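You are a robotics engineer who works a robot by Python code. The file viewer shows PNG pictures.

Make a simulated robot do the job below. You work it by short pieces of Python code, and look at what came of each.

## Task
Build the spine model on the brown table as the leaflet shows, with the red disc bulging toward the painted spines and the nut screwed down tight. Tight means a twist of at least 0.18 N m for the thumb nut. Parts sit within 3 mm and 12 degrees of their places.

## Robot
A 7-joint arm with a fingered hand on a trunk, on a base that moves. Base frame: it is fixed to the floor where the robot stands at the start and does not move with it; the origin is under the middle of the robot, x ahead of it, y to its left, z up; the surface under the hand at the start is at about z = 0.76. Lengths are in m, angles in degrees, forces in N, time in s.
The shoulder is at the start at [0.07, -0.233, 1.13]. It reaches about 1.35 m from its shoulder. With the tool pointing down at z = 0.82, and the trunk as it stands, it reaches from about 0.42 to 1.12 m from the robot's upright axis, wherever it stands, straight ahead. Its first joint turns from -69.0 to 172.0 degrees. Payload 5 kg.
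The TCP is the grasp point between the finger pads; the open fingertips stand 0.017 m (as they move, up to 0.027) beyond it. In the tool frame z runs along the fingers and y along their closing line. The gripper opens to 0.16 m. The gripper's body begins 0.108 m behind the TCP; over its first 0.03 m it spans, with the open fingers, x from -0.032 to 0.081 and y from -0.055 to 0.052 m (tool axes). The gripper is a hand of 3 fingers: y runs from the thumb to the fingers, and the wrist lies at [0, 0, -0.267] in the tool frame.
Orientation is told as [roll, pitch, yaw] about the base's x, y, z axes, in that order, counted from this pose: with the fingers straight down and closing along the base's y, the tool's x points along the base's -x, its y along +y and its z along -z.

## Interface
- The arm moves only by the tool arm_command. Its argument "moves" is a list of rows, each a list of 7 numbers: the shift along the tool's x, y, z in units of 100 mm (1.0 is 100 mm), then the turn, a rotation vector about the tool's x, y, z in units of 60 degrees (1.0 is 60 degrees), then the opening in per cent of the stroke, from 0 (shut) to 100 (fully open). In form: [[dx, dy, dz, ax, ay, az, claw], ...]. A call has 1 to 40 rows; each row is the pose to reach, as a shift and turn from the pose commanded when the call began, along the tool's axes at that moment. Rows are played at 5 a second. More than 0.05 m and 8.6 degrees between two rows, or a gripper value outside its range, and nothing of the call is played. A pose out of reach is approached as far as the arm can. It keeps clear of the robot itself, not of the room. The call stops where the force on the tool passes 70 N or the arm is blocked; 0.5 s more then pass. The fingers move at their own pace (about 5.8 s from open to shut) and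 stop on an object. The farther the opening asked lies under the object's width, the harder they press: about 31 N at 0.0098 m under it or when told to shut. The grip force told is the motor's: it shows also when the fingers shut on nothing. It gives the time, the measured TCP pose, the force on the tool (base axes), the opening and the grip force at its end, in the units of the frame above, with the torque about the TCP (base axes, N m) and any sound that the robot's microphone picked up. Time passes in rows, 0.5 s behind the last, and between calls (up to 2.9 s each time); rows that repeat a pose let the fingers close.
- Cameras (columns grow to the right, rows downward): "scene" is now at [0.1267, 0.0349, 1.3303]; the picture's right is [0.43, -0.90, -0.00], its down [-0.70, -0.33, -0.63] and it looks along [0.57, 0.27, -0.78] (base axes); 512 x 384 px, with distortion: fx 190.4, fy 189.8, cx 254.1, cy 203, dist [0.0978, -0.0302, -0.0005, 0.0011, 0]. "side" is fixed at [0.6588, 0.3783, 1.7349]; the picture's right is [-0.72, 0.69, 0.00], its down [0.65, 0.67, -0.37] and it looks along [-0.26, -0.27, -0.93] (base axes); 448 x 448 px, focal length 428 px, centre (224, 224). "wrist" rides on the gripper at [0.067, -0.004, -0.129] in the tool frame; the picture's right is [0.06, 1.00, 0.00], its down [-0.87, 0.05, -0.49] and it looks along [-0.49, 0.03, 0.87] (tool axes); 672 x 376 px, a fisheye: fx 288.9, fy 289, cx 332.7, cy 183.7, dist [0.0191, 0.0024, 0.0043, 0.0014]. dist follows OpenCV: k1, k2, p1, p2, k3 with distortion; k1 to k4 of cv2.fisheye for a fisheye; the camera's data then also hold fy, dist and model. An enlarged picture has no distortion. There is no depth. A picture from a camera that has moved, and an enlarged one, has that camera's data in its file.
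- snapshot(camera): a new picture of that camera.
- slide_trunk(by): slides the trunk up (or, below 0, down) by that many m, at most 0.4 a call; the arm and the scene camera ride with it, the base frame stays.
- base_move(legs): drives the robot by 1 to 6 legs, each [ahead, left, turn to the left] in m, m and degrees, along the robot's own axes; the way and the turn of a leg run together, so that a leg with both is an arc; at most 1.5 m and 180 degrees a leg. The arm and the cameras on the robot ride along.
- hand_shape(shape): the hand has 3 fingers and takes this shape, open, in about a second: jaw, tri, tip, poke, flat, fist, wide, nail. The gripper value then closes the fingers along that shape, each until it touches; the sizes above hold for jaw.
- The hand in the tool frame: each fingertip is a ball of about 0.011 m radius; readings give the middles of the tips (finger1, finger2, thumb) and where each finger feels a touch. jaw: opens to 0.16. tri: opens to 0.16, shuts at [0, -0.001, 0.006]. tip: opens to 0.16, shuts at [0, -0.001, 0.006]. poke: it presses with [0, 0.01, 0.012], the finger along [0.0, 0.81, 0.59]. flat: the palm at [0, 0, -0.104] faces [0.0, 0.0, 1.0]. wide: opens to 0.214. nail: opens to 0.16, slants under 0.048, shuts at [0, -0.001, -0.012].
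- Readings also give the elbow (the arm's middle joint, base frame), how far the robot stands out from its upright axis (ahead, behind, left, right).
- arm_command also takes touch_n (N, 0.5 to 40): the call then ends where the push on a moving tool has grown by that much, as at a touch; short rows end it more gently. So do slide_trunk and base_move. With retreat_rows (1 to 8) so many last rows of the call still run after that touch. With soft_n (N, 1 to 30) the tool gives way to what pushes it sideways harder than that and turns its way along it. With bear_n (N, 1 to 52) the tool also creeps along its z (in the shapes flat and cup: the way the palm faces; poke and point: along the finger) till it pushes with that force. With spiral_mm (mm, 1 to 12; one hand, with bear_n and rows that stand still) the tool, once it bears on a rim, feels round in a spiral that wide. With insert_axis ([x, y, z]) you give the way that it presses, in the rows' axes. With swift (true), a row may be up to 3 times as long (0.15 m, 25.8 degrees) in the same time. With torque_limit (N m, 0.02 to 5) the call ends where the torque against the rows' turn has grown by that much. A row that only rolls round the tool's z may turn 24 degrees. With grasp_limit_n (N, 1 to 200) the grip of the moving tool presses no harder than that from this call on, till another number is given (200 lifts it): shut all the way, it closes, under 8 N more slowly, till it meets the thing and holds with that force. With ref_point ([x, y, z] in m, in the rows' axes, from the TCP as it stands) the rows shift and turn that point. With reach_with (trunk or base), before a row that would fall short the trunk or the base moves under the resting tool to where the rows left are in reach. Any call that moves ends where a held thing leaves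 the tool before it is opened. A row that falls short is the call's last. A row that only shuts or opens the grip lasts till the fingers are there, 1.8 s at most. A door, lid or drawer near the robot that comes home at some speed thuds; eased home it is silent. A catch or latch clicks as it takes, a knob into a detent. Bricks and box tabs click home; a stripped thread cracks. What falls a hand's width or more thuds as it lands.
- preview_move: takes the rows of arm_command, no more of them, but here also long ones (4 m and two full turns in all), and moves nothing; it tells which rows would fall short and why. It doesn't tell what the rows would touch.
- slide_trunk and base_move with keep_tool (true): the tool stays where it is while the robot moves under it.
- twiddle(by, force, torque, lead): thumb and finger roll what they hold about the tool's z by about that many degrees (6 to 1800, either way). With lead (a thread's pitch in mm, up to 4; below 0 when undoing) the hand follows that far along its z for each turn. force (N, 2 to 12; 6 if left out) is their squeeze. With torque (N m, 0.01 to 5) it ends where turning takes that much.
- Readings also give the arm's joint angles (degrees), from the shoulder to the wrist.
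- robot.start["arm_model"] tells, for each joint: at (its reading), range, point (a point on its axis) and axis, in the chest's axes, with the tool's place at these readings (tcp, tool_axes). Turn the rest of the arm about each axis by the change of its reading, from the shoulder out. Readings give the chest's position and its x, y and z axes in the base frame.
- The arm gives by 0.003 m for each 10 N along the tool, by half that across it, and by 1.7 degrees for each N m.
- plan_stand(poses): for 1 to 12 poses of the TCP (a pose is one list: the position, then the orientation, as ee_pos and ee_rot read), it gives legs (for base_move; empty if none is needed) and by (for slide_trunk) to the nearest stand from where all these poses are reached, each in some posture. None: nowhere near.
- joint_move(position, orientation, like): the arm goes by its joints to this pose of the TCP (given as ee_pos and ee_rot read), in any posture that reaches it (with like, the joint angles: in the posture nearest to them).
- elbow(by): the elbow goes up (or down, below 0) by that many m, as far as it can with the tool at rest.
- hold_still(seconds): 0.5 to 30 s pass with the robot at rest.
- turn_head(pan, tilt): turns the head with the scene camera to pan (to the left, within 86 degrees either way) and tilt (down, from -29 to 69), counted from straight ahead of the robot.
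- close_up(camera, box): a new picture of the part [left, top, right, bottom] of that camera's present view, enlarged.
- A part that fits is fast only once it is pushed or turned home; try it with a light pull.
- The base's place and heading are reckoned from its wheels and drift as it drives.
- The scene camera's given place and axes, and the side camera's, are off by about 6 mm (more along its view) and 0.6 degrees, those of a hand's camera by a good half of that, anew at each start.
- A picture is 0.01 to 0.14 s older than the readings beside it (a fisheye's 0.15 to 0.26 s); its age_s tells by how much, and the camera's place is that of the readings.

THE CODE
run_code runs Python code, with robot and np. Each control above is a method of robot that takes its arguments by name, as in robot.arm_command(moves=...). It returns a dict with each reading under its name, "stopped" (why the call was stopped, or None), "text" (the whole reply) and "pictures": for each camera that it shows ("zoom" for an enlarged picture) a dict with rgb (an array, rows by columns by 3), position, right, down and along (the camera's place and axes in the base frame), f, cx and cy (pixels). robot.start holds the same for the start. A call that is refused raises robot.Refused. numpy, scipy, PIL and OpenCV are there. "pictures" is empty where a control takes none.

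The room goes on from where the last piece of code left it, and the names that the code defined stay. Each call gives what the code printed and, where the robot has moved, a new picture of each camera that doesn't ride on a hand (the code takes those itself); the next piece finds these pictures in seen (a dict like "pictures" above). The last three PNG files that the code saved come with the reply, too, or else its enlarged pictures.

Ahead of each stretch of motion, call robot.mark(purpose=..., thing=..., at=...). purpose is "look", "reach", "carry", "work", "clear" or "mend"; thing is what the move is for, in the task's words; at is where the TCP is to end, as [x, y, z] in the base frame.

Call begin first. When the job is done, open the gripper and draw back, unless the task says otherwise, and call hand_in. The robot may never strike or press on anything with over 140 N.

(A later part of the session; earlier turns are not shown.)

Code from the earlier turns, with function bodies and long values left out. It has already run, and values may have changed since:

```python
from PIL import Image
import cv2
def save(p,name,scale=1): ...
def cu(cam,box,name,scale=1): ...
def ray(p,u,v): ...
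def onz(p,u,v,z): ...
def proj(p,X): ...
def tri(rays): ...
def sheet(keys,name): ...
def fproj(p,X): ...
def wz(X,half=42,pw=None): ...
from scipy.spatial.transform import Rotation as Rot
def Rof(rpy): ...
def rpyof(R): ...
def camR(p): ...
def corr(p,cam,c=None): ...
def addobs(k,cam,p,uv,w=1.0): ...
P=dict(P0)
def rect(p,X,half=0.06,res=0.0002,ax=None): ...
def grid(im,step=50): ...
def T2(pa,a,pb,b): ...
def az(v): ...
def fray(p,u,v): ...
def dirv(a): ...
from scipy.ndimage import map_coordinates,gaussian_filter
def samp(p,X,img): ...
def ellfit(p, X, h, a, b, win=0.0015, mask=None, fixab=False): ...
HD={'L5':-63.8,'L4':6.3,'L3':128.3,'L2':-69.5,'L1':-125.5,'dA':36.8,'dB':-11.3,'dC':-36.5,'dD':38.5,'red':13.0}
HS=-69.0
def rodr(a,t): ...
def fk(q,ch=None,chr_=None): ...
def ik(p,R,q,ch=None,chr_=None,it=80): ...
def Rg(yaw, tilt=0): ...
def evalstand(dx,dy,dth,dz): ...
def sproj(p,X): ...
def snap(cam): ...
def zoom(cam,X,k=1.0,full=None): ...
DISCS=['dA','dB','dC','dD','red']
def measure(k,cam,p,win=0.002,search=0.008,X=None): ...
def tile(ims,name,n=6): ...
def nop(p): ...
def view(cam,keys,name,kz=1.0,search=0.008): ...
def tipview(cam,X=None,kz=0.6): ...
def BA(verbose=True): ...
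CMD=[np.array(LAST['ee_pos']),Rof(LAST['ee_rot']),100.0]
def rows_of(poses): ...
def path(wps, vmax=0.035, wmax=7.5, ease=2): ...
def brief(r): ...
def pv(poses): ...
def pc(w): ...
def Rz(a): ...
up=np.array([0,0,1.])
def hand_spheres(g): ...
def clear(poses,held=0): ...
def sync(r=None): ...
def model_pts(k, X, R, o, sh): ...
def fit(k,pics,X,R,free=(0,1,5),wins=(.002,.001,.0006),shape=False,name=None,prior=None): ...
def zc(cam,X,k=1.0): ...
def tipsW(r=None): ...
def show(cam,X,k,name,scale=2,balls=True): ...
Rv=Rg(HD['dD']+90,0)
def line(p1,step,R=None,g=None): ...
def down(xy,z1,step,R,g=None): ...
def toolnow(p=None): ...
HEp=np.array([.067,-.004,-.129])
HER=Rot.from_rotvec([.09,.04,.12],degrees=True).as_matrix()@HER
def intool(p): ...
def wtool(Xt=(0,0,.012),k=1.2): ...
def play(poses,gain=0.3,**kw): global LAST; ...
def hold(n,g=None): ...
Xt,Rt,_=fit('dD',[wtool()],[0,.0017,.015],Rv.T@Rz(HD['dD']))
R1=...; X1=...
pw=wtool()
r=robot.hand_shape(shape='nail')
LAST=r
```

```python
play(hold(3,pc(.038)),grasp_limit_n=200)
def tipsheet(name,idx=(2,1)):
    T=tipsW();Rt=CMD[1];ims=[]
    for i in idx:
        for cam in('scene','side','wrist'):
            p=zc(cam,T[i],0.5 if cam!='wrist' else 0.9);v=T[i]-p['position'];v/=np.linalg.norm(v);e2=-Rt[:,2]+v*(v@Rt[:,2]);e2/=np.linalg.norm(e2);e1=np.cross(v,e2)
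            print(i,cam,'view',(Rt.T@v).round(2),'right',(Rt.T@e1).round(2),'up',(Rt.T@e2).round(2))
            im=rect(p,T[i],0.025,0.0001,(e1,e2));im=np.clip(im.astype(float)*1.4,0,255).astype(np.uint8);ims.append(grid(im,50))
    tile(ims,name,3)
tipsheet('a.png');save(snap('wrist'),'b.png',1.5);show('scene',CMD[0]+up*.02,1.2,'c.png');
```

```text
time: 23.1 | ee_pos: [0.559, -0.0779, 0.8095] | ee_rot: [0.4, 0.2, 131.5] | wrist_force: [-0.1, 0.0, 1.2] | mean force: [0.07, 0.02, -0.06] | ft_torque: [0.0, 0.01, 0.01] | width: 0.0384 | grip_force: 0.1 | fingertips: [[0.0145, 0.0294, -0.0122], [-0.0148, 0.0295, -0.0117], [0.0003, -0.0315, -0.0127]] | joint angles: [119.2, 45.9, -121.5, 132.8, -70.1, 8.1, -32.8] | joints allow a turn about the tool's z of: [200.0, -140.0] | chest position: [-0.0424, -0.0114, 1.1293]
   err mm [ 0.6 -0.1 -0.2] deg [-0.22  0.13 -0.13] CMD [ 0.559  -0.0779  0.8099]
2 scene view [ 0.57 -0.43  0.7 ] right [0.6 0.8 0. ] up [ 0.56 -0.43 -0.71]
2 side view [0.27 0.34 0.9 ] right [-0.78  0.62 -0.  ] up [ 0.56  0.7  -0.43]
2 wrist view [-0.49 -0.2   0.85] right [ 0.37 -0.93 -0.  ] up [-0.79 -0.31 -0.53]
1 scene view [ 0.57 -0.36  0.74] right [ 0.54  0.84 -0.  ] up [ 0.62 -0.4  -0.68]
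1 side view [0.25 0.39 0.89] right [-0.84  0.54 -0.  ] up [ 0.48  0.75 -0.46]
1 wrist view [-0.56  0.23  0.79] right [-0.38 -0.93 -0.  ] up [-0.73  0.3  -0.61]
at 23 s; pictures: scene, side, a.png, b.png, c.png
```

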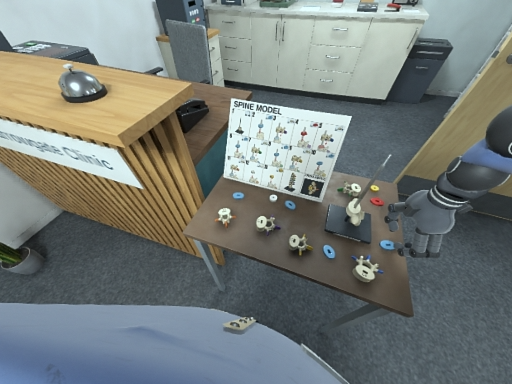

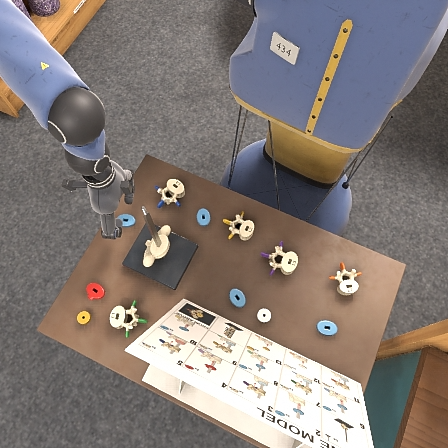

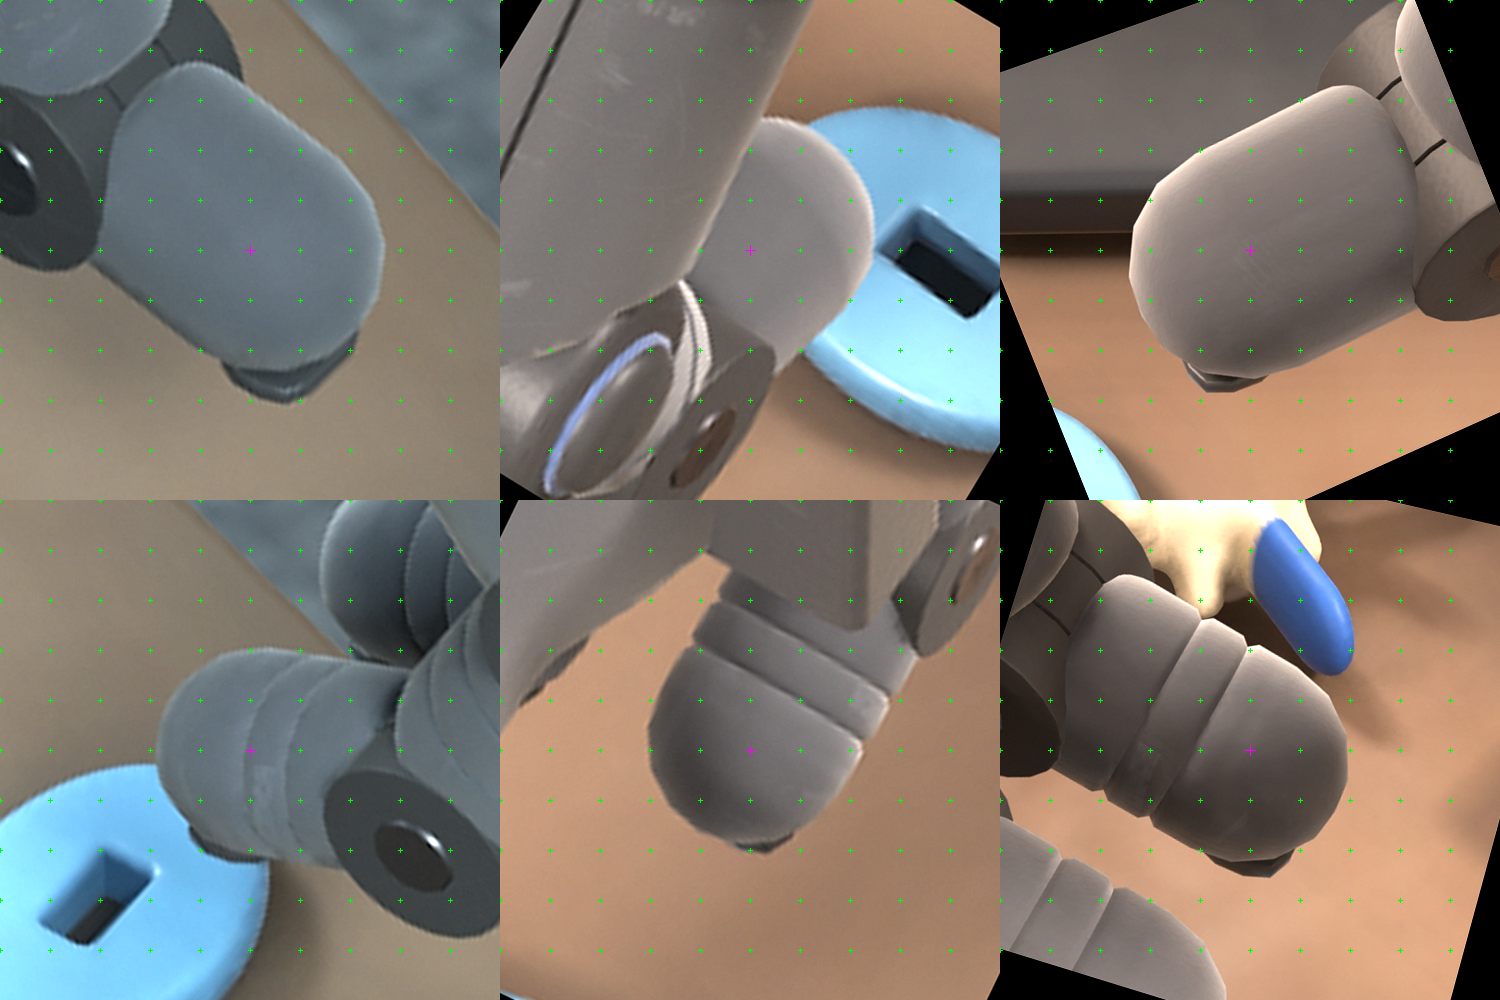

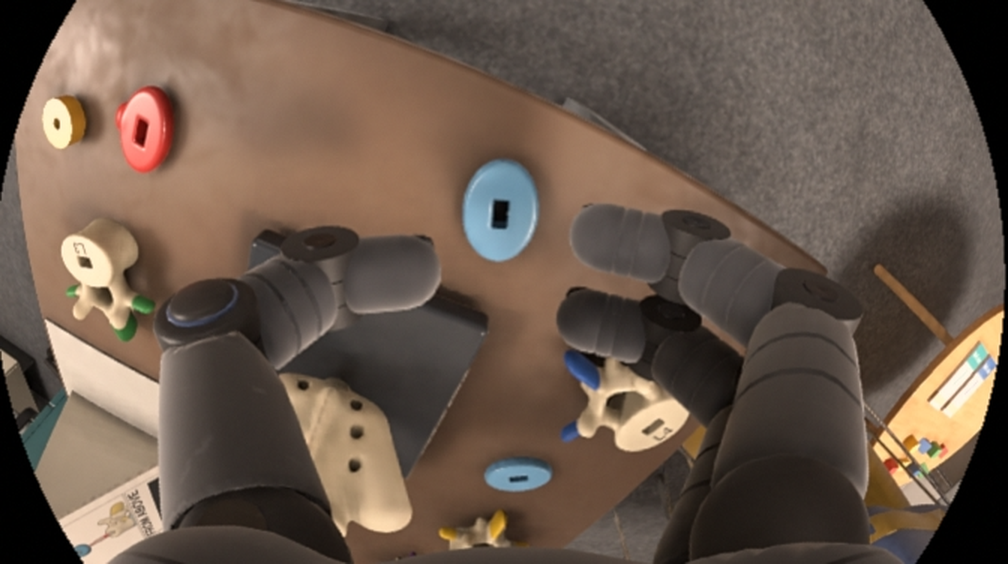

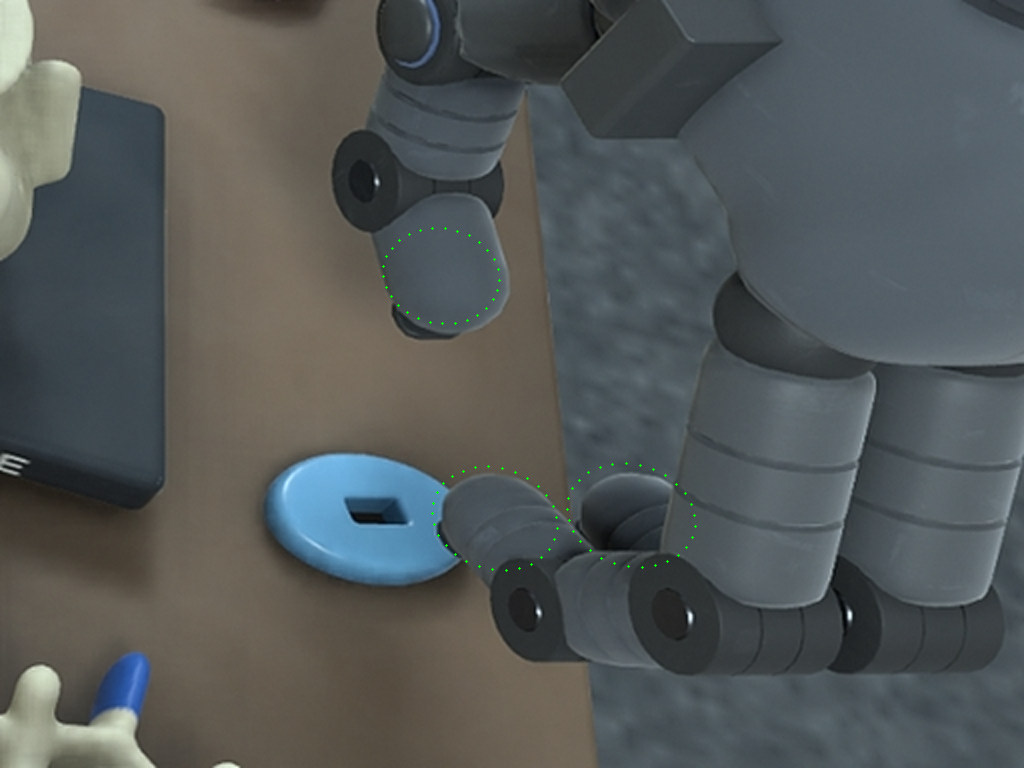

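```python
Xt,Rt,_=fit('dD',[wtool((0,0,.046),.9)],[0,.002,.0465],Rt,wins=(.003,.0015,.0006))
g=CMD[0]+CMD[1]@[Xt[0],Xt[1]-.002,0];g[2]=.765
play(path([(g,CMD[1],CMD[2])],vmax=.02,ease=1))
play(hold(3),bear_n=3)
play(hold(5,0),bear_n=3,grasp_limit_n=5)
X1,R1,_=fit('dD',[wtool((0,0,-.003))],[0,.002,-.003],Rt,free=range(6),wins=(.003,.002,.001,.0005),name='a.png')
show('scene',CMD[0]+up*.01,0.7,'b.png',balls=False);
```

```text
dD fit [-0.0002  0.0002  0.0465] [180.    0.  -88.2] inliers [0.99] 
time: 24.3 | ee_pos: [0.5602, -0.0759, 0.7636] | ee_rot: [0.4, 0.2, 131.5] | wrist_force: [-0.6, -0.1, 0.5] | ft_torque: [0.0, 0.0, -0.02] | width: 0.0385 | grip_force: 0.1 | fingertips: [[0.0145, 0.0294, -0.0122], [-0.0148, 0.0295, -0.0117], [0.0003, -0.0315, -0.0127]] | joint angles: [115.1, 45.2, -123.3, 131.7, -68.0, 3.3, -33.4] | joints allow a turn about the tool's z of: [200.0, -140.0] | chest position: [-0.0423, -0.0114, 1.1293]
   err mm [ 0.5  0.4 -1.3] deg [-0.23  0.11 -0.1 ] CMD [ 0.5604 -0.0764  0.7646]
time: 25.2 | ee_pos: [0.5602, -0.0767, 0.761] | ee_rot: [0.4, 0.2, 131.5] | wrist_force: [0.5, 0.3, -0.2] | mean force: [0.27, 0.07, -0.14] | ft_torque: [0.01, -0.05, 0.01] | width: 0.0385 | grip_force: 0.1 | fingertips: [[0.0145, 0.0294, -0.0122], [-0.0148, 0.0295, -0.0117], [0.0003, -0.0315, -0.0127]] | joint angles: [114.8, 45.1, -123.3, 131.7, -67.9, 3.0, -33.4] | joints allow a turn about the tool's z of: [200.0, -140.0] | chest position: [-0.0423, -0.0113, 1.1293]
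   err mm [-0.2 -0.2 -3.5] deg [-0.11  0.08 -0.09] CMD [ 0.5603 -0.0765  0.7611]
time: 27.7 | ee_pos: [0.5605, -0.0769, 0.7611] | ee_rot: [0.3, 0.2, 131.5] | wrist_force: [-0.8, -0.4, 3.1] | mean force: [0.18, 0.36, 3.54] | ft_torque: [0.0, 0.0, 0.06] | width: 0.0237 | grip_force: 5.2 | fingertips: [[0.0155, 0.0206, -0.0116], [-0.0147, 0.0219, -0.0122], [-0.0001, -0.0249, -0.0142]] | touch: [[0.0104, 0.0133, -0.005], [-0.0108, 0.014, -0.0038], [-0.0008, -0.0156, -0.0077]] | joint angles: [114.7, 45.2, -123.3, 131.6, -67.9, 2.9, -33.5] | joints allow a turn about the tool's z of: [200.0, -140.0] | chest position: [-0.0426, -0.0113, 1.1294]
   err mm [ 0.2 -0.4  0.1] deg [-0.05  0.01 -0.09] CMD [ 0.5604 -0.0766  0.7612]
dD fit [-0.      0.0009 -0.002 ] [-179.5    0.3  -89.2] inliers [0.84]
at 28 s; pictures: scene, side, a.png, b.png
```

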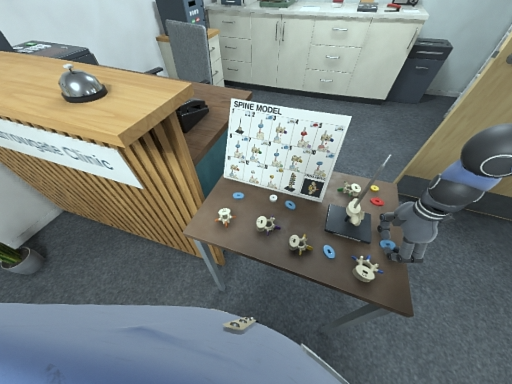

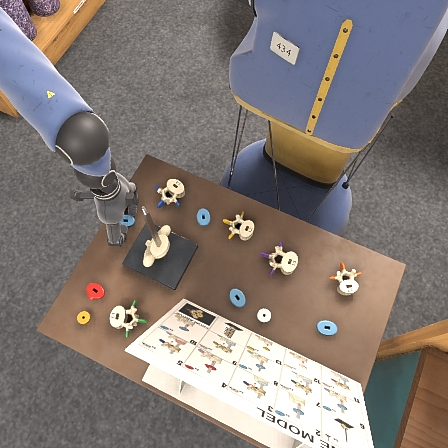

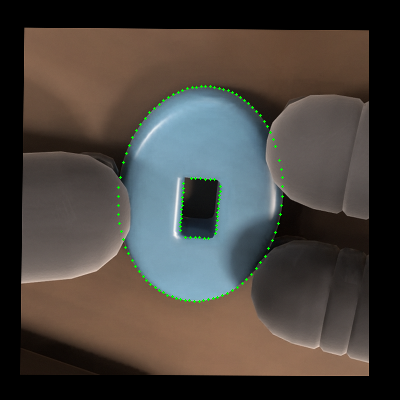

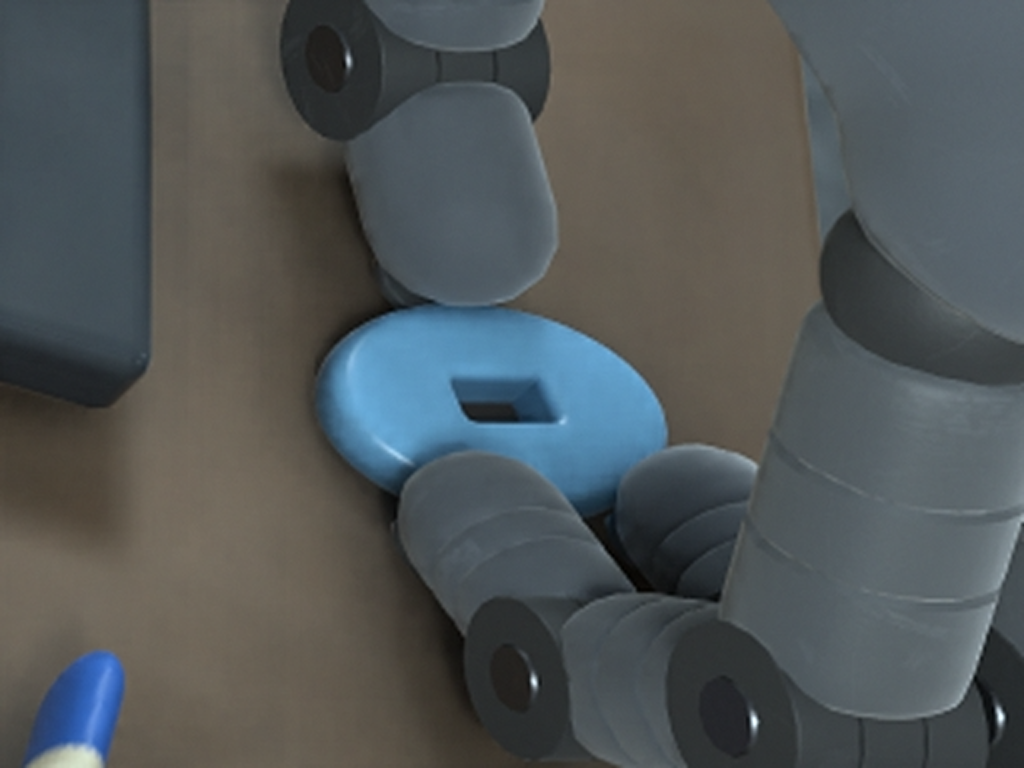

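```python
robot.mark(purpose='carry',thing='first blue disc',at=[0.551,0.058,0.96])
p0=CMD[0].copy();play([(p0+up*d,CMD[1],0) for d in(.003,.008,.016,.022)])
X2,R2,_=fit('dD',[wtool((0,0,0))],X1+[0,0,.002],R1,free=range(6),wins=(.003,.002,.001,.0005),name='a.png')
show('scene',CMD[0],0.7,'b.png',balls=False);
```

```text
time: 28.8 | ee_pos: [0.5603, -0.0753, 0.7816] | ee_rot: [0.4, 0.2, 131.6] | wrist_force: [-0.6, 0.9, -0.4] | ft_torque: [0.0, 0.01, 0.04] | width: 0.023 | grip_force: 5.1 | fingertips: [[0.0146, 0.0197, -0.0128], [-0.0156, 0.0212, -0.0123], [-0.0005, -0.0252, -0.0134]] | touch: [[0.0089, 0.0128, -0.0037], [-0.0096, 0.014, -0.0029], [-0.0008, -0.0171, -0.0037]] | joint angles: [116.4, 45.5, -122.1, 132.2, -69.1, 5.1, -33.1] | joints allow a turn about the tool's z of: [200.0, -140.0] | chest position: [-0.0425, -0.0114, 1.1293]
   err mm [ 0.   0.5 -1.6] deg [-0.1   0.02  0.02] CMD [ 0.5604 -0.0764  0.7827]
dD fit [-0.0003  0.0003 -0.0003] [-179.6   -4.3  -90.2] inliers [0.78]
at 29 s; pictures: scene, side, a.png, b.png
```

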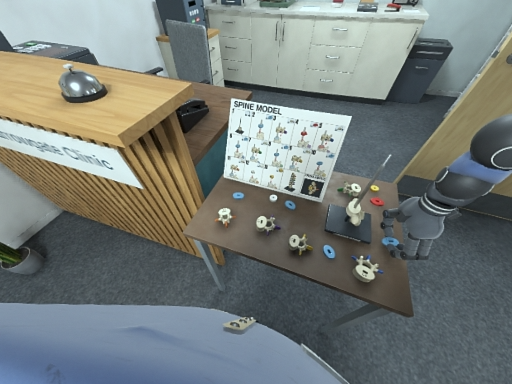

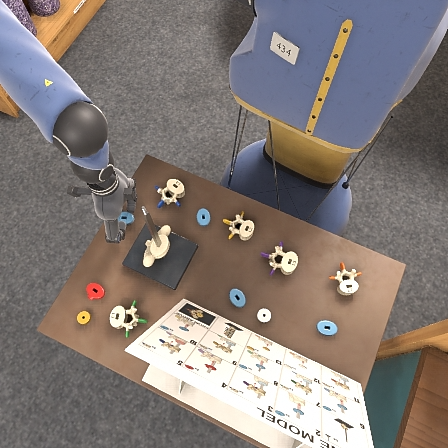

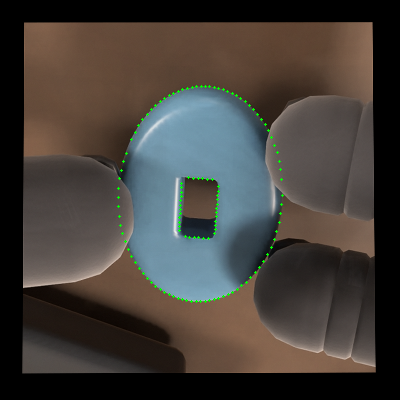

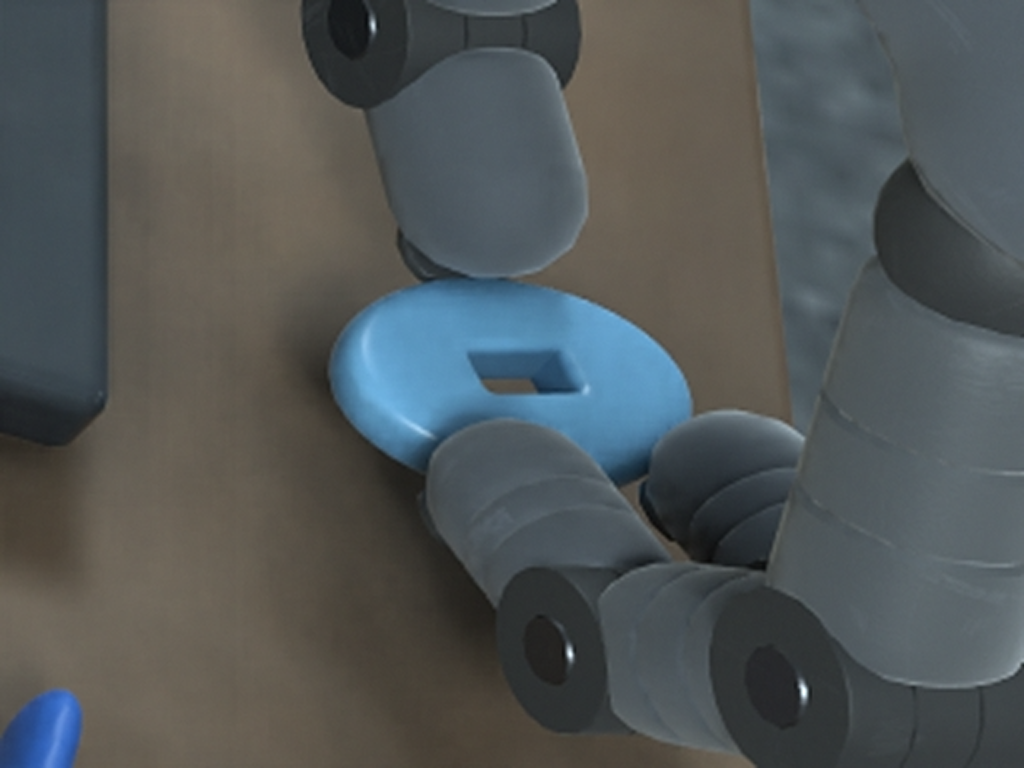

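```python
Xw=CMD[0]+CMD[1]@X2;Rw=CMD[1]@R2;print(Rot.from_matrix(Rw).as_euler('xyz',degrees=True))
for cam in('scene','side'): fit('dD',[zc(cam,Xw,.7)],Xw,Rw,free=(0,1,3,4,5),wins=(.003,.002,.001,.0005))
def hand_spheres(g):
    h=max(g,15)/100*.08+.011;S=[]
    for x,sg in((.015,1),(-.015,1),(0,-1)):
        for t in np.linspace(0,1,7): S.append((x,sg*(h*(1-t)+.04*t+0.016*np.sin(np.pi*t)),.008-.112*t,.012+.004*t))
        S+=[(x,sg*.066,-.04,.016),(x,sg*.05,-.016,.013)]
    for z in(-.135,-.17): 
        for y in(-.024,0,.024): S.append((0,y,z,.036))
    for z in(-.21,-.267): S.append((0,0,z,.05))
    S.append((.075,-.004,-.145,.028));return np.array(S)
Rp=Rz(111);Rr=Rp@R2.T;tgt=P['tip']+up*.011-Rr@X2;print(rpyof(Rr),tgt)
pp=path([(np.array([.559,-.068,.98]),Rof([0,0,170]),0),(np.array([.555,-.015,1.085]),Rof([0,0,190]),0),(tgt,Rr,0)],vmax=.03);print(clear(pp[:-4],.025),len(pp))
for p,R,g in pp[-8:]: print(p,rpyof(R).round())
play(pp)
X3,R3,_=fit('dD',[wtool((0,0,0))],X2,R2,free=range(6),wins=(.002,.001,.0005),name='a.png')
show('scene',P['tip'],0.8,'b.png',balls=False);show('side',P['tip'],1,'c.png',balls=False);
```

```text
[ 0.2242  4.5649 41.816 ]
dD fit [ 0.5583 -0.0758  0.783 ] [ 0.3  4.2 43.2] inliers [0.74] 
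dD fit [ 0.5589 -0.0759  0.783 ] [ 2.8  3.8 41.3] inliers [0.62] 
[  -4.3321    0.3744 -159.2422] [0.551  0.0589 1.0646]
{'rod': 0.031, 'leaf': 0.192, 'counter': 0.529} 16
[ 0.5585 -0.0624  1.0097] [  0.   0. 175.]
[ 0.5577 -0.0535  1.0368] [  0.   0. 179.]
[ 0.5568 -0.0412  1.0624] [   0.    0. -177.]
[ 0.5555 -0.0222  1.0831] [   0.    0. -172.]
[0.5538 0.0058 1.0837] [  -1.    0. -166.]
[0.5523 0.0334 1.077 ] [  -3.    0. -162.]
[0.5515 0.0507 1.0693] [  -4.    0. -160.]
[0.551  0.0589 1.0646] [  -4.    0. -159.]
time: 32.4 | ee_pos: [0.5497, 0.059, 1.063] | ee_rot: [-4.1, 0.1, -159.5] | wrist_force: [0.7, 0.1, -0.3] | ft_torque: [-0.05, -0.02, 0.03] | width: 0.023 | grip_force: 4.8 | fingertips: [[0.0146, 0.0197, -0.0128], [-0.0156, 0.0212, -0.0123], [-0.0005, -0.0252, -0.0134]] | touch: [[0.0088, 0.0132, -0.002], [-0.0088, 0.0136, -0.0025], [-0.0012, -0.0168, -0.0029]] | joint angles: [140.7, 33.1, -116.3, 122.6, -65.7, 37.0, -95.5] | joints allow a turn about the tool's z of: [270.0, -80.0] | chest position: [-0.0437, -0.0093, 1.1299]
   err mm [-0.5  0.2 -1.6] deg [-0.3   0.13 -0.24] CMD [0.5509 0.059  1.0641]
dD fit [-0.      0.0002 -0.0008] [179.7  -5.3 -90.1] inliers [0.87]
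at 32 s; pictures: scene, side, a.png, b.png, c.png
```

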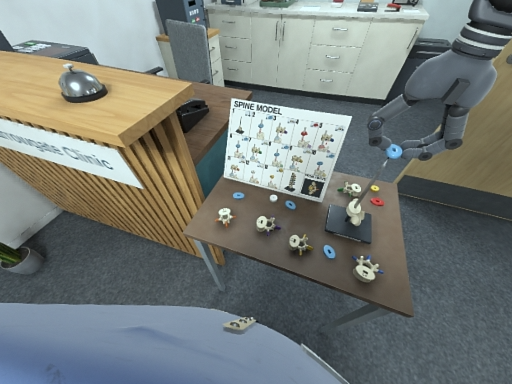

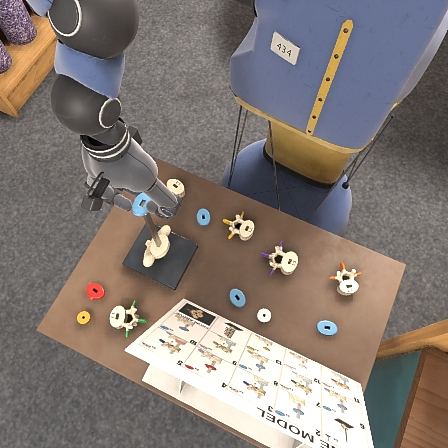

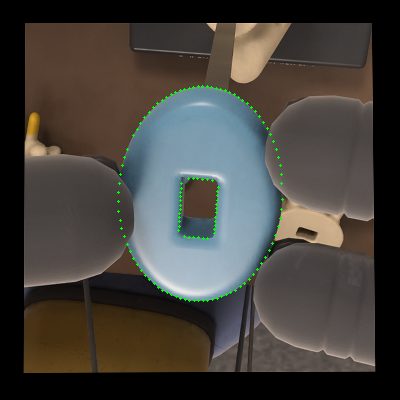

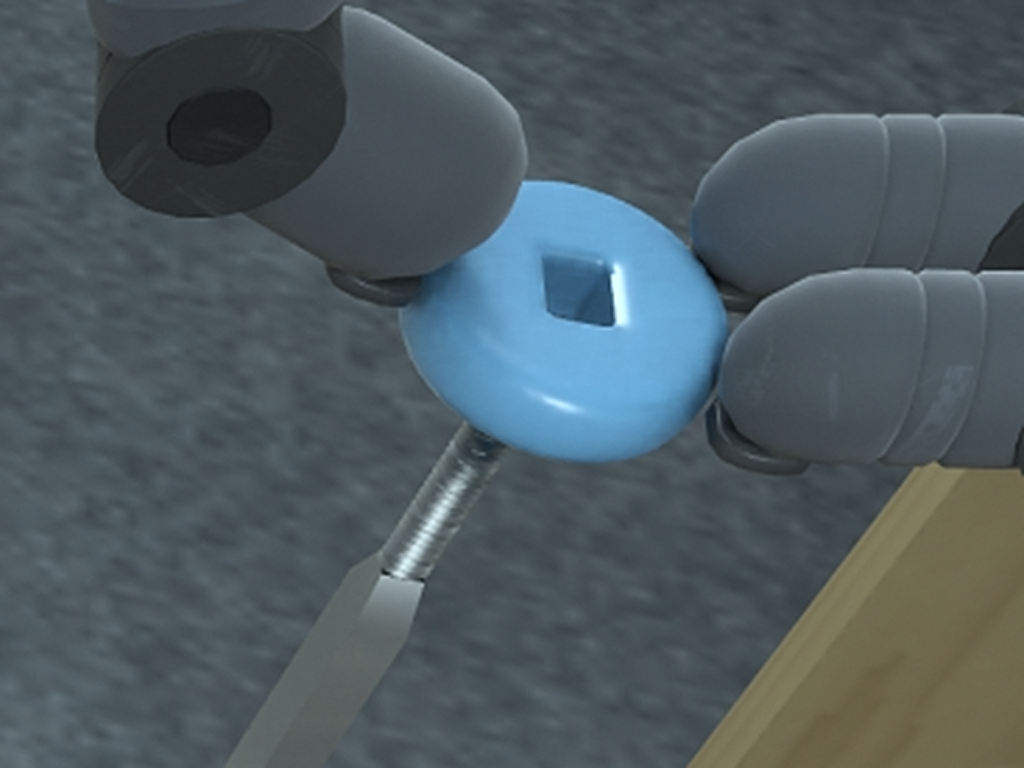

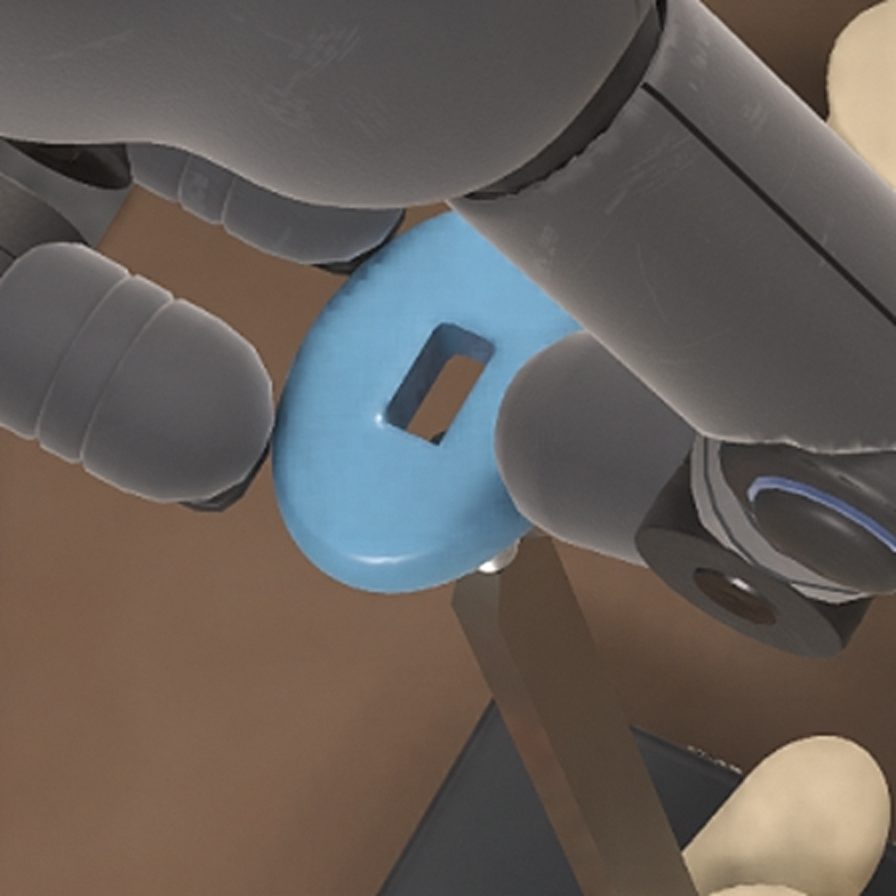

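```python
def rodlat(p,z0=-.075,z1=-.04,X=None,win=.003):
    # sideways offset of the flat bar from its assumed place, as this camera sees it
    X=P['tip'] if X is None else X
    v=X-p['position'];e=np.cross(v,up);e/=np.linalg.norm(e);hw=abs(e@dirv(HS))*.003+abs(e@dirv(HS+90))*.006
    img=gaussian_filter(p['rgb'].astype(float),(1,1,0));s=np.arange(-.012,.01201,.00005);zs=np.linspace(z0,z1,40)
    G=X+zs[:,None,None]*up+s[None,:,None]*e;I=samp(p,G,img);g=np.sqrt(np.linalg.norm(np.gradient(I,axis=1),axis=2)).mean(0)
    o=np.arange(-win,win,.00005);best=max((np.interp(c-hw-d,s,g)+np.interp(c+hw+d,s,g),c,d) for d in np.arange(-.0004,.00041,.00005) for c in o)
    im=rect(p,X+up*(z0+z1)/2,.04,.0002,(e,up))
    for sg in(-1,1):
        for z in zs[::3]: cv2.circle(im,(int(200+(best[1]+sg*(hw+best[2]))/.0002),int(200-(z-(z0+z1)/2)/.0002)),1,(0,255,0),-1)
    return e,best[1],best[2],im
def align(k,Xt,Rt,cams=('scene','side','wrist'),zr={},depth=None):
    Xw=CMD[0]+CMD[1]@Xt;Rw=CMD[1]@Rt;A=[];b=[];ims=[];ims2=[];rays=[]
    depth=(0.004 if k in DISCS else .025 if k[0]=='L' else .01) if depth is None else depth
    for cam in cams:
        p=zc(cam,Xw,.7 if cam!='wrist' else 1.3);X,R,_=fit(k,[p],Xw,Rw,free=(0,1),wins=(.003,.002,.001));X,R,_=fit(k,[p],X,R,free=(0,1,5),wins=(.001,.0005),name='t.png');ims.append(np.array(Image.open('t.png')))
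        z0,z1=zr.get(cam,(-.075,-.04) if cam!='wrist' else(-.11,-.06));p2=zc(cam,P['tip']+up*(z0+z1)/2,.7 if cam!='wrist' else 1)
        e,c,d,im=rodlat(p2,z0,z1);ims2.append(im);Xb=X-R[:,2]*depth
        vh=np.cross(up,e);sc=((P['tip']-p['position'])@vh)/((Xb-p['position'])@vh)
        off=((Xb-P['tip'])@e)*sc-c;A.append(e[:2]);b.append(off);print('   ',cam,'e',round(az(e)),'rod',round(c*1000,2),'dw',round(d*1000,2),'hole-rod',round(off*1000,2))
        rays.append((p['position'],(X-p['position'])/np.linalg.norm(X-p['position'])))
    s=np.linalg.lstsq(np.array(A),np.array(b),rcond=None)[0];tile(ims+ims2,'a.png',len(cams))
    import os;os.remove('t.png')
    print('hole - rod mm',(s*1000).round(2),'resid',((np.array(A)@s-b)*1000).round(2),'tri',tri(rays)[0],'expected',Xw)
    return np.r_[s,0]
off=align('dD',X3,R3)
```

```text
dD fit [0.5484 0.0588 1.0649] [ -0.7   1.1 110.7] inliers [0.65] 
dD fit [0.5484 0.0589 1.0649] [ -0.7   1.1 111.1] inliers [0.65] 
    scene e -89 rod 0.0 dw 0.05 hole-rod -0.29
dD fit [0.549  0.059  1.0649] [ -0.7   1.1 110.7] inliers [0.66] 
dD fit [0.549  0.059  1.0649] [ -0.7   1.1 111. ] inliers [0.67] 
    side e 161 rod -0.05 dw 0.05 hole-rod 1.86
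dD fit [0.552  0.0591 1.0649] [ -0.7   1.1 110.7] inliers [0.56] 
dD fit [0.5521 0.0592 1.0649] [ -0.7   1.1 110.8] inliers [0.61] 
    wrist e 107 rod 0.55 dw 0.2 hole-rod -0.31
hole - rod mm [-1.88 -0.27] resid [ 0.51 -0.17  0.59] tri [0.5501 0.0588 1.0636] expected [0.551  0.0587 1.0649]
at 32 s; pictures: a.png
```

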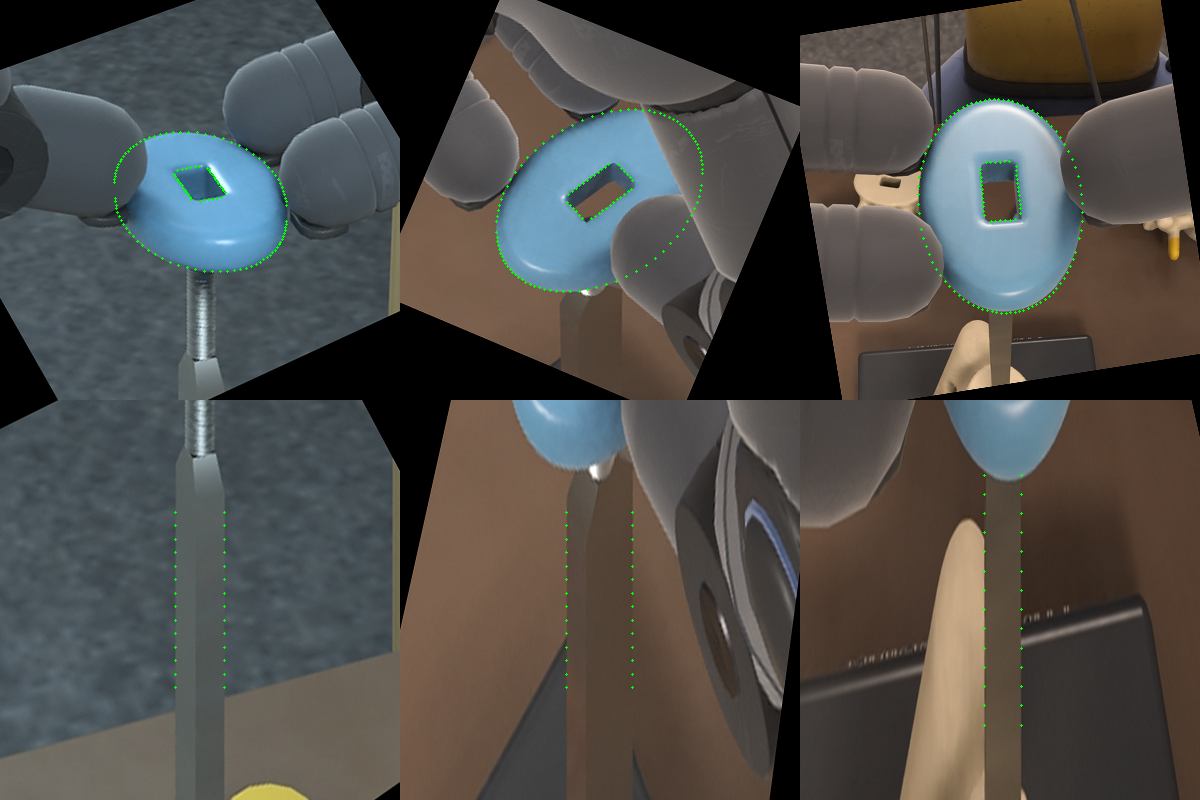

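```python
xy=CMD[0]-[-.00188,.0003,0];Rr=CMD[1]
pp=[(np.array([xy[0],xy[1],z]),Rr,0) for z in(1.063,1.061,1.058,1.055,1.052,1.048,1.044,1.042,1.0415)]
play(pp,touch_n=2.5,gain=0)
X4,R4,_=fit('dD',[wtool((0,0,0))],X3,R3,free=range(6),wins=(.002,.001,.0005),name='b.png')
off=align('dD',X4,R4,zr={'wrist':(-.14,-.09)})
```

```text
time: 33.8 | ee_pos: [0.5531, 0.0593, 1.0562] | ee_rot: [-4.2, 0.4, -159.4] | wrist_force: [-0.4, -0.7, -0.2] | ft_torque: [0.03, 0.0, -0.01] | width: 0.0224 | grip_force: 4.9 | fingertips: [[0.0146, 0.0197, -0.0128], [-0.0156, 0.0212, -0.0123], [-0.0005, -0.0252, -0.0134]] | touch: [[0.0092, 0.0132, -0.0024], [-0.0089, 0.0139, -0.0026], [-0.0014, -0.017, -0.0028]] | joint angles: [140.2, 33.4, -116.3, 122.9, -65.5, 36.0, -95.5] | joints allow a turn about the tool's z of: [270.0, -80.0] | chest position: [-0.0437, -0.0095, 1.1299] | stopped in row 5: the force on the tool changed by as much as was asked; the commanded pose now lies on the row's line, as far along as the tool got
   err mm [ 0.5 -0.3 14.7] deg [-0.03 -0.13 -0.14] CMD [0.5528 0.0587 1.0562]
dD fit [-0.0001 -0.0001 -0.0003] [-179.9   -4.5  -90.1] inliers [0.84] 
dD fit [0.553  0.0581 1.0564] [ -0.2   0.2 110.8] inliers [0.6] 
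dD fit [0.553  0.0581 1.0564] [ -0.2   0.2 111.4] inliers [0.6] 
    scene e -89 rod 0.0 dw 0.05 hole-rod 0.54
dD fit [0.5511 0.0576 1.0564] [ -0.2   0.2 110.8] inliers [0.65] 
dD fit [0.5511 0.0576 1.0564] [ -0.2   0.2 110.7] inliers [0.68] 
    side e 161 rod -0.05 dw 0.05 hole-rod -0.5
dD fit [0.5534 0.0576 1.0564] [ -0.2   0.2 110.8] inliers [0.81] 
dD fit [0.5534 0.0576 1.0564] [ -0.2   0.2 110.5] inliers [0.83] 
    wrist e 104 rod -0.8 dw 0.05 hole-rod -0.82
hole - rod mm [ 0.34 -0.63] resid [ 0.1  -0.03  0.12] tri [0.5523 0.0578 1.0566] expected [0.5527 0.0588 1.0564]
at 34 s; pictures: scene, side, b.png, a.png
```

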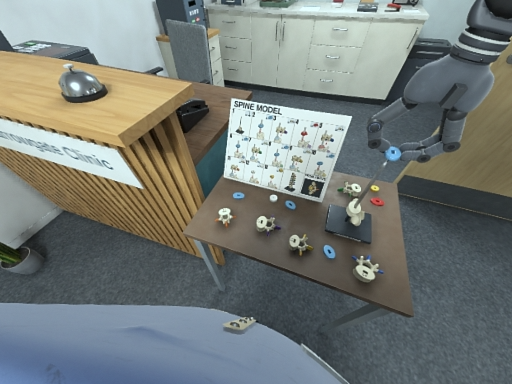

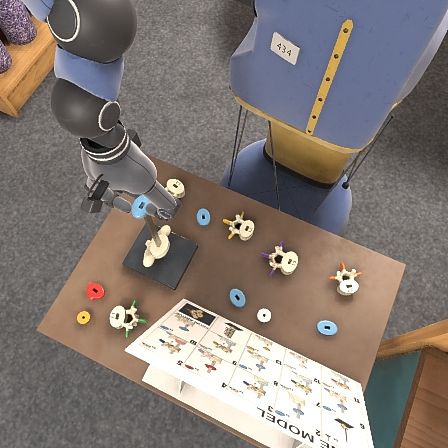

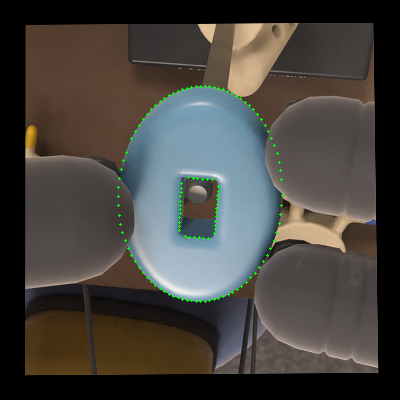

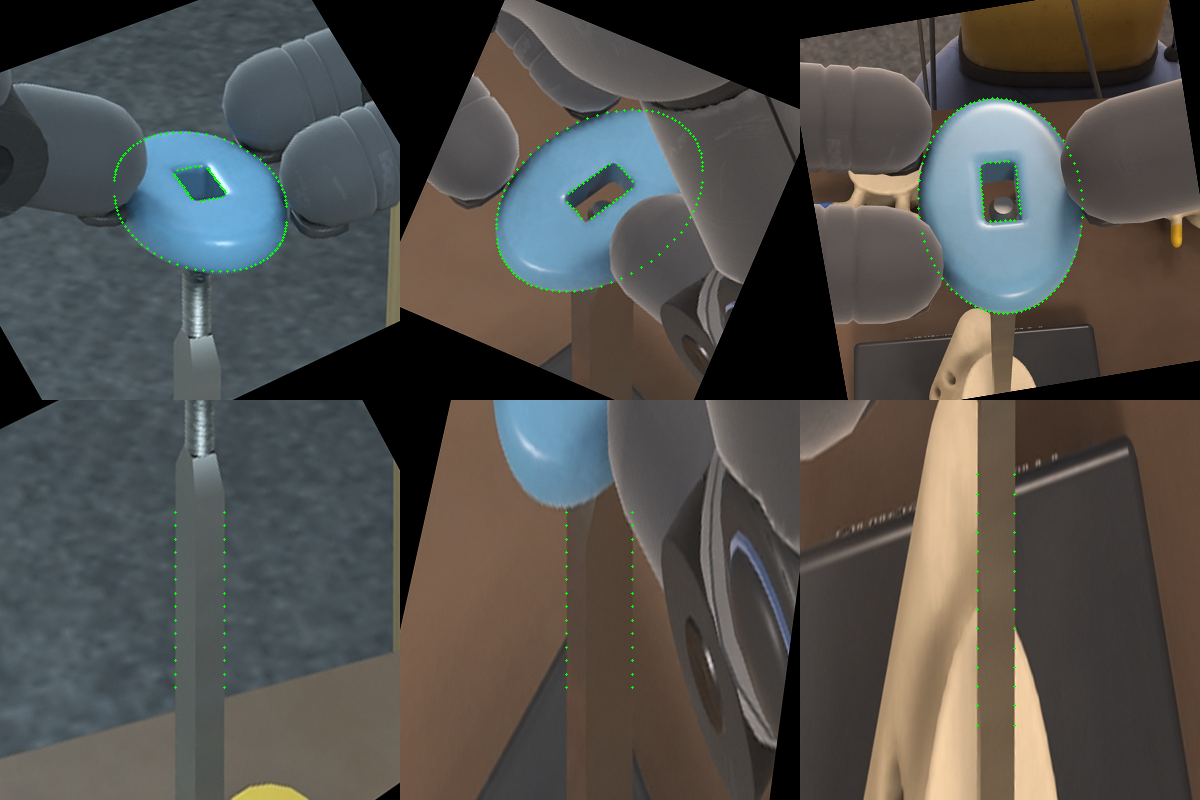

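```python
xy=CMD[0]-off
pp=[(np.array([xy[0],xy[1],z]),Rr,0) for z in(1.0555,1.053,1.049,1.044,1.039,1.034,1.030,1.026,1.022,1.018,1.013,1.008,1.005)]
play(pp,touch_n=3,gain=0)
X4,R4,_=fit('dD',[wtool((0,0,0))],X4,R4,free=range(6),wins=(.002,.001,.0005),name='b.png')
off=align('dD',X4,R4,zr={'wrist':(-.16,-.12),'scene':(-.12,-.08),'side':(-.16,-.12)})
```

```text
time: 36.8 | ee_pos: [0.5529, 0.0593, 1.0074] | ee_rot: [-4.2, 0.4, -159.3] | wrist_force: [-0.3, 0.1, -0.5] | ft_torque: [0.03, 0.02, 0.0] | width: 0.0224 | grip_force: 5.1 | fingertips: [[0.0146, 0.0197, -0.0128], [-0.0156, 0.0212, -0.0123], [-0.0005, -0.0252, -0.0134]] | touch: [[0.0089, 0.0129, -0.0017], [-0.0094, 0.014, -0.0016], [-0.0014, -0.0167, -0.0019]] | joint angles: [136.1, 33.5, -116.9, 125.1, -64.0, 30.7, -93.8] | joints allow a turn about the tool's z of: [260.0, -80.0] | chest position: [-0.0435, -0.0096, 1.1299]
   err mm [ 1.2 -0.2  2.4] deg [-0.   -0.14 -0.03] CMD [0.5524 0.0593 1.005 ]
dD fit [ 0.0003 -0.0001  0.0003] [178.9  -8.  -89.2] inliers [0.68] 
dD fit [0.5536 0.0586 1.0047] [ -1.4   3.7 109.9] inliers [0.28] 
dD fit [0.5538 0.0587 1.0047] [ -1.4   3.7 113. ] inliers [0.42] 
    scene e -89 rod -0.05 dw 0.05 hole-rod 0.13
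dD fit [0.551  0.0579 1.0047] [ -1.4   3.7 109.9] inliers [0.4] 
dD fit [0.5509 0.058  1.0047] [ -1.4   3.7 108.9] inliers [0.48] 
    side e 161 rod -0.05 dw 0.05 hole-rod -0.38
dD fit [0.5537 0.0591 1.0047] [ -1.4   3.7 109.9] inliers [0.46] 
dD fit [0.5537 0.0591 1.0047] [ -1.4   3.7 109.8] inliers [0.54] 
    wrist e 106 rod 0.05 dw 0.25 hole-rod -0.5
hole - rod mm [ 0.36 -0.26] resid [ 0.14 -0.04  0.16] tri [0.5524 0.0587 1.0052] expected [0.5526 0.0596 1.0047]
at 37 s; pictures: scene, side, b.png, a.png
```

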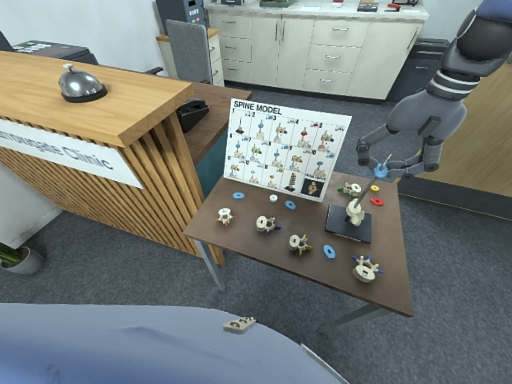

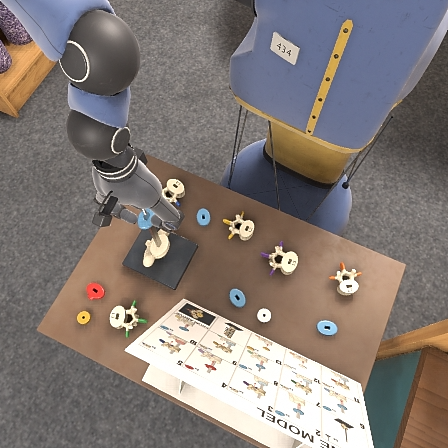

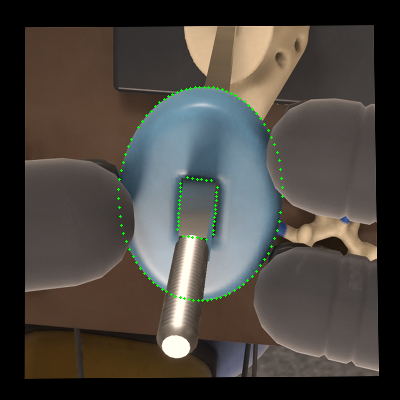

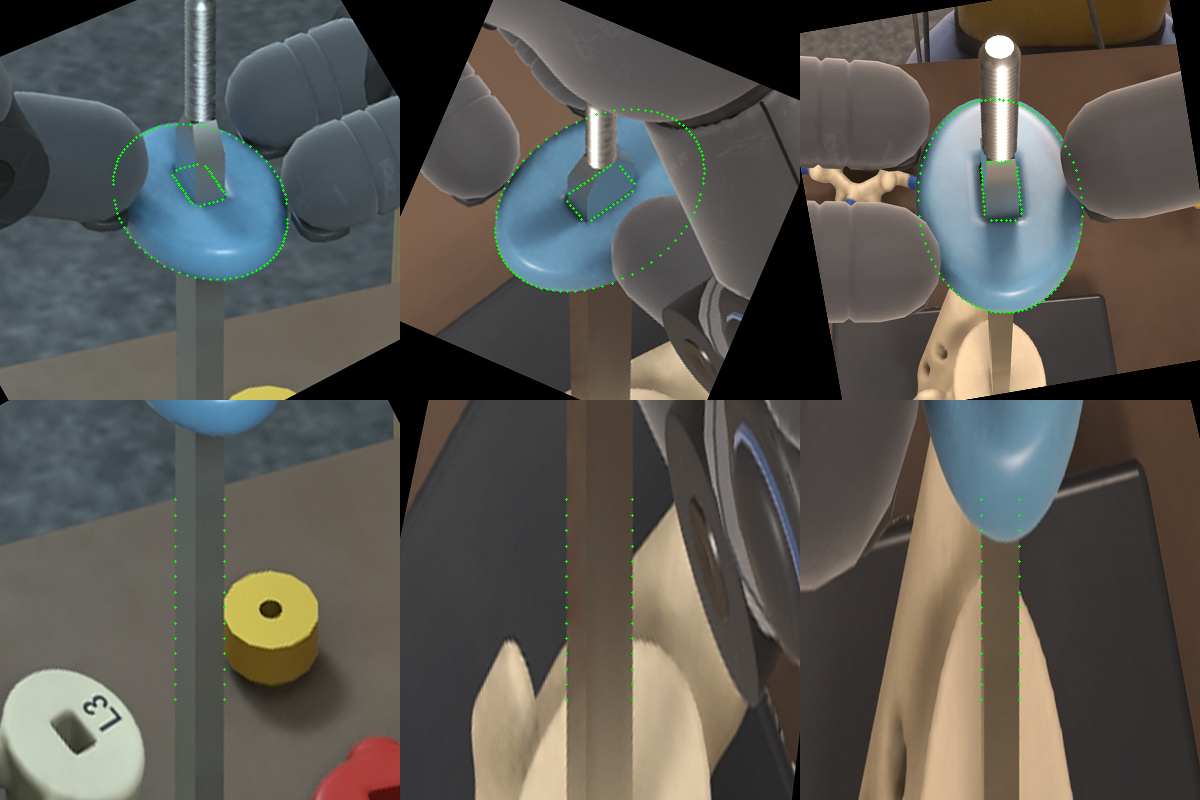

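```python
xy=CMD[0]-off*0.8
play(down(xy,0.9565,.005,Rr),touch_n=3,gain=0)
robot.mark(purpose='clear',thing='first blue disc',at=[0.552,0.059,1.08])
play(hold(1,pc(.04)),gain=0)
show('scene',P['tip']-up*.12,1.7,'a.png',balls=False);show('wrist',P['tip']-up*.19,1.5,'b.png',1,balls=False);
```

```text
time: 39.2 | ee_pos: [0.552, 0.0591, 0.9572] | ee_rot: [-4.2, 0.4, -159.3] | wrist_force: [1.6, 0.2, 0.3] | ft_torque: [0.01, 0.02, 0.0] | width: 0.0224 | grip_force: 4.9 | fingertips: [[0.0146, 0.0197, -0.0128], [-0.0156, 0.0212, -0.0123], [-0.0005, -0.0252, -0.0134]] | touch: [[0.0084, 0.0134, -0.0015], [-0.0089, 0.0142, -0.0018], [-0.0007, -0.0174, -0.0019]] | joint angles: [132.5, 33.3, -118.4, 126.7, -62.1, 25.6, -92.6] | joints allow a turn about the tool's z of: [260.0, -80.0] | chest position: [-0.0432, -0.0095, 1.1301]
   err mm [ 0.1 -0.1  0.8] deg [-0.02 -0.14 -0.05] CMD [0.5521 0.0595 0.9565]
time: 40.6 | ee_pos: [0.5517, 0.059, 0.9566] | ee_rot: [-4.2, 0.4, -159.3] | wrist_force: [0.8, -0.1, 0.6] | mean force: [0.53, 0.04, -0.06] | ft_torque: [0.02, -0.02, 0.03] | width: 0.0396 | grip_force: 0.1 | fingertips: [[0.0153, 0.0302, -0.0122], [-0.0161, 0.0294, -0.0118], [0.0001, -0.0314, -0.0138]] | joint angles: [132.9, 33.2, -118.9, 126.8, -61.7, 25.7, -92.6] | joints allow a turn about the tool's z of: [260.0, -80.0] | chest position: [-0.0435, -0.0095, 1.1297]
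   err mm [-0.2 -1.   0.4] deg [ 0.02 -0.12 -0.09] CMD [0.5521 0.0595 0.9565]
at 41 s; pictures: scene, side, a.png, b.png
```

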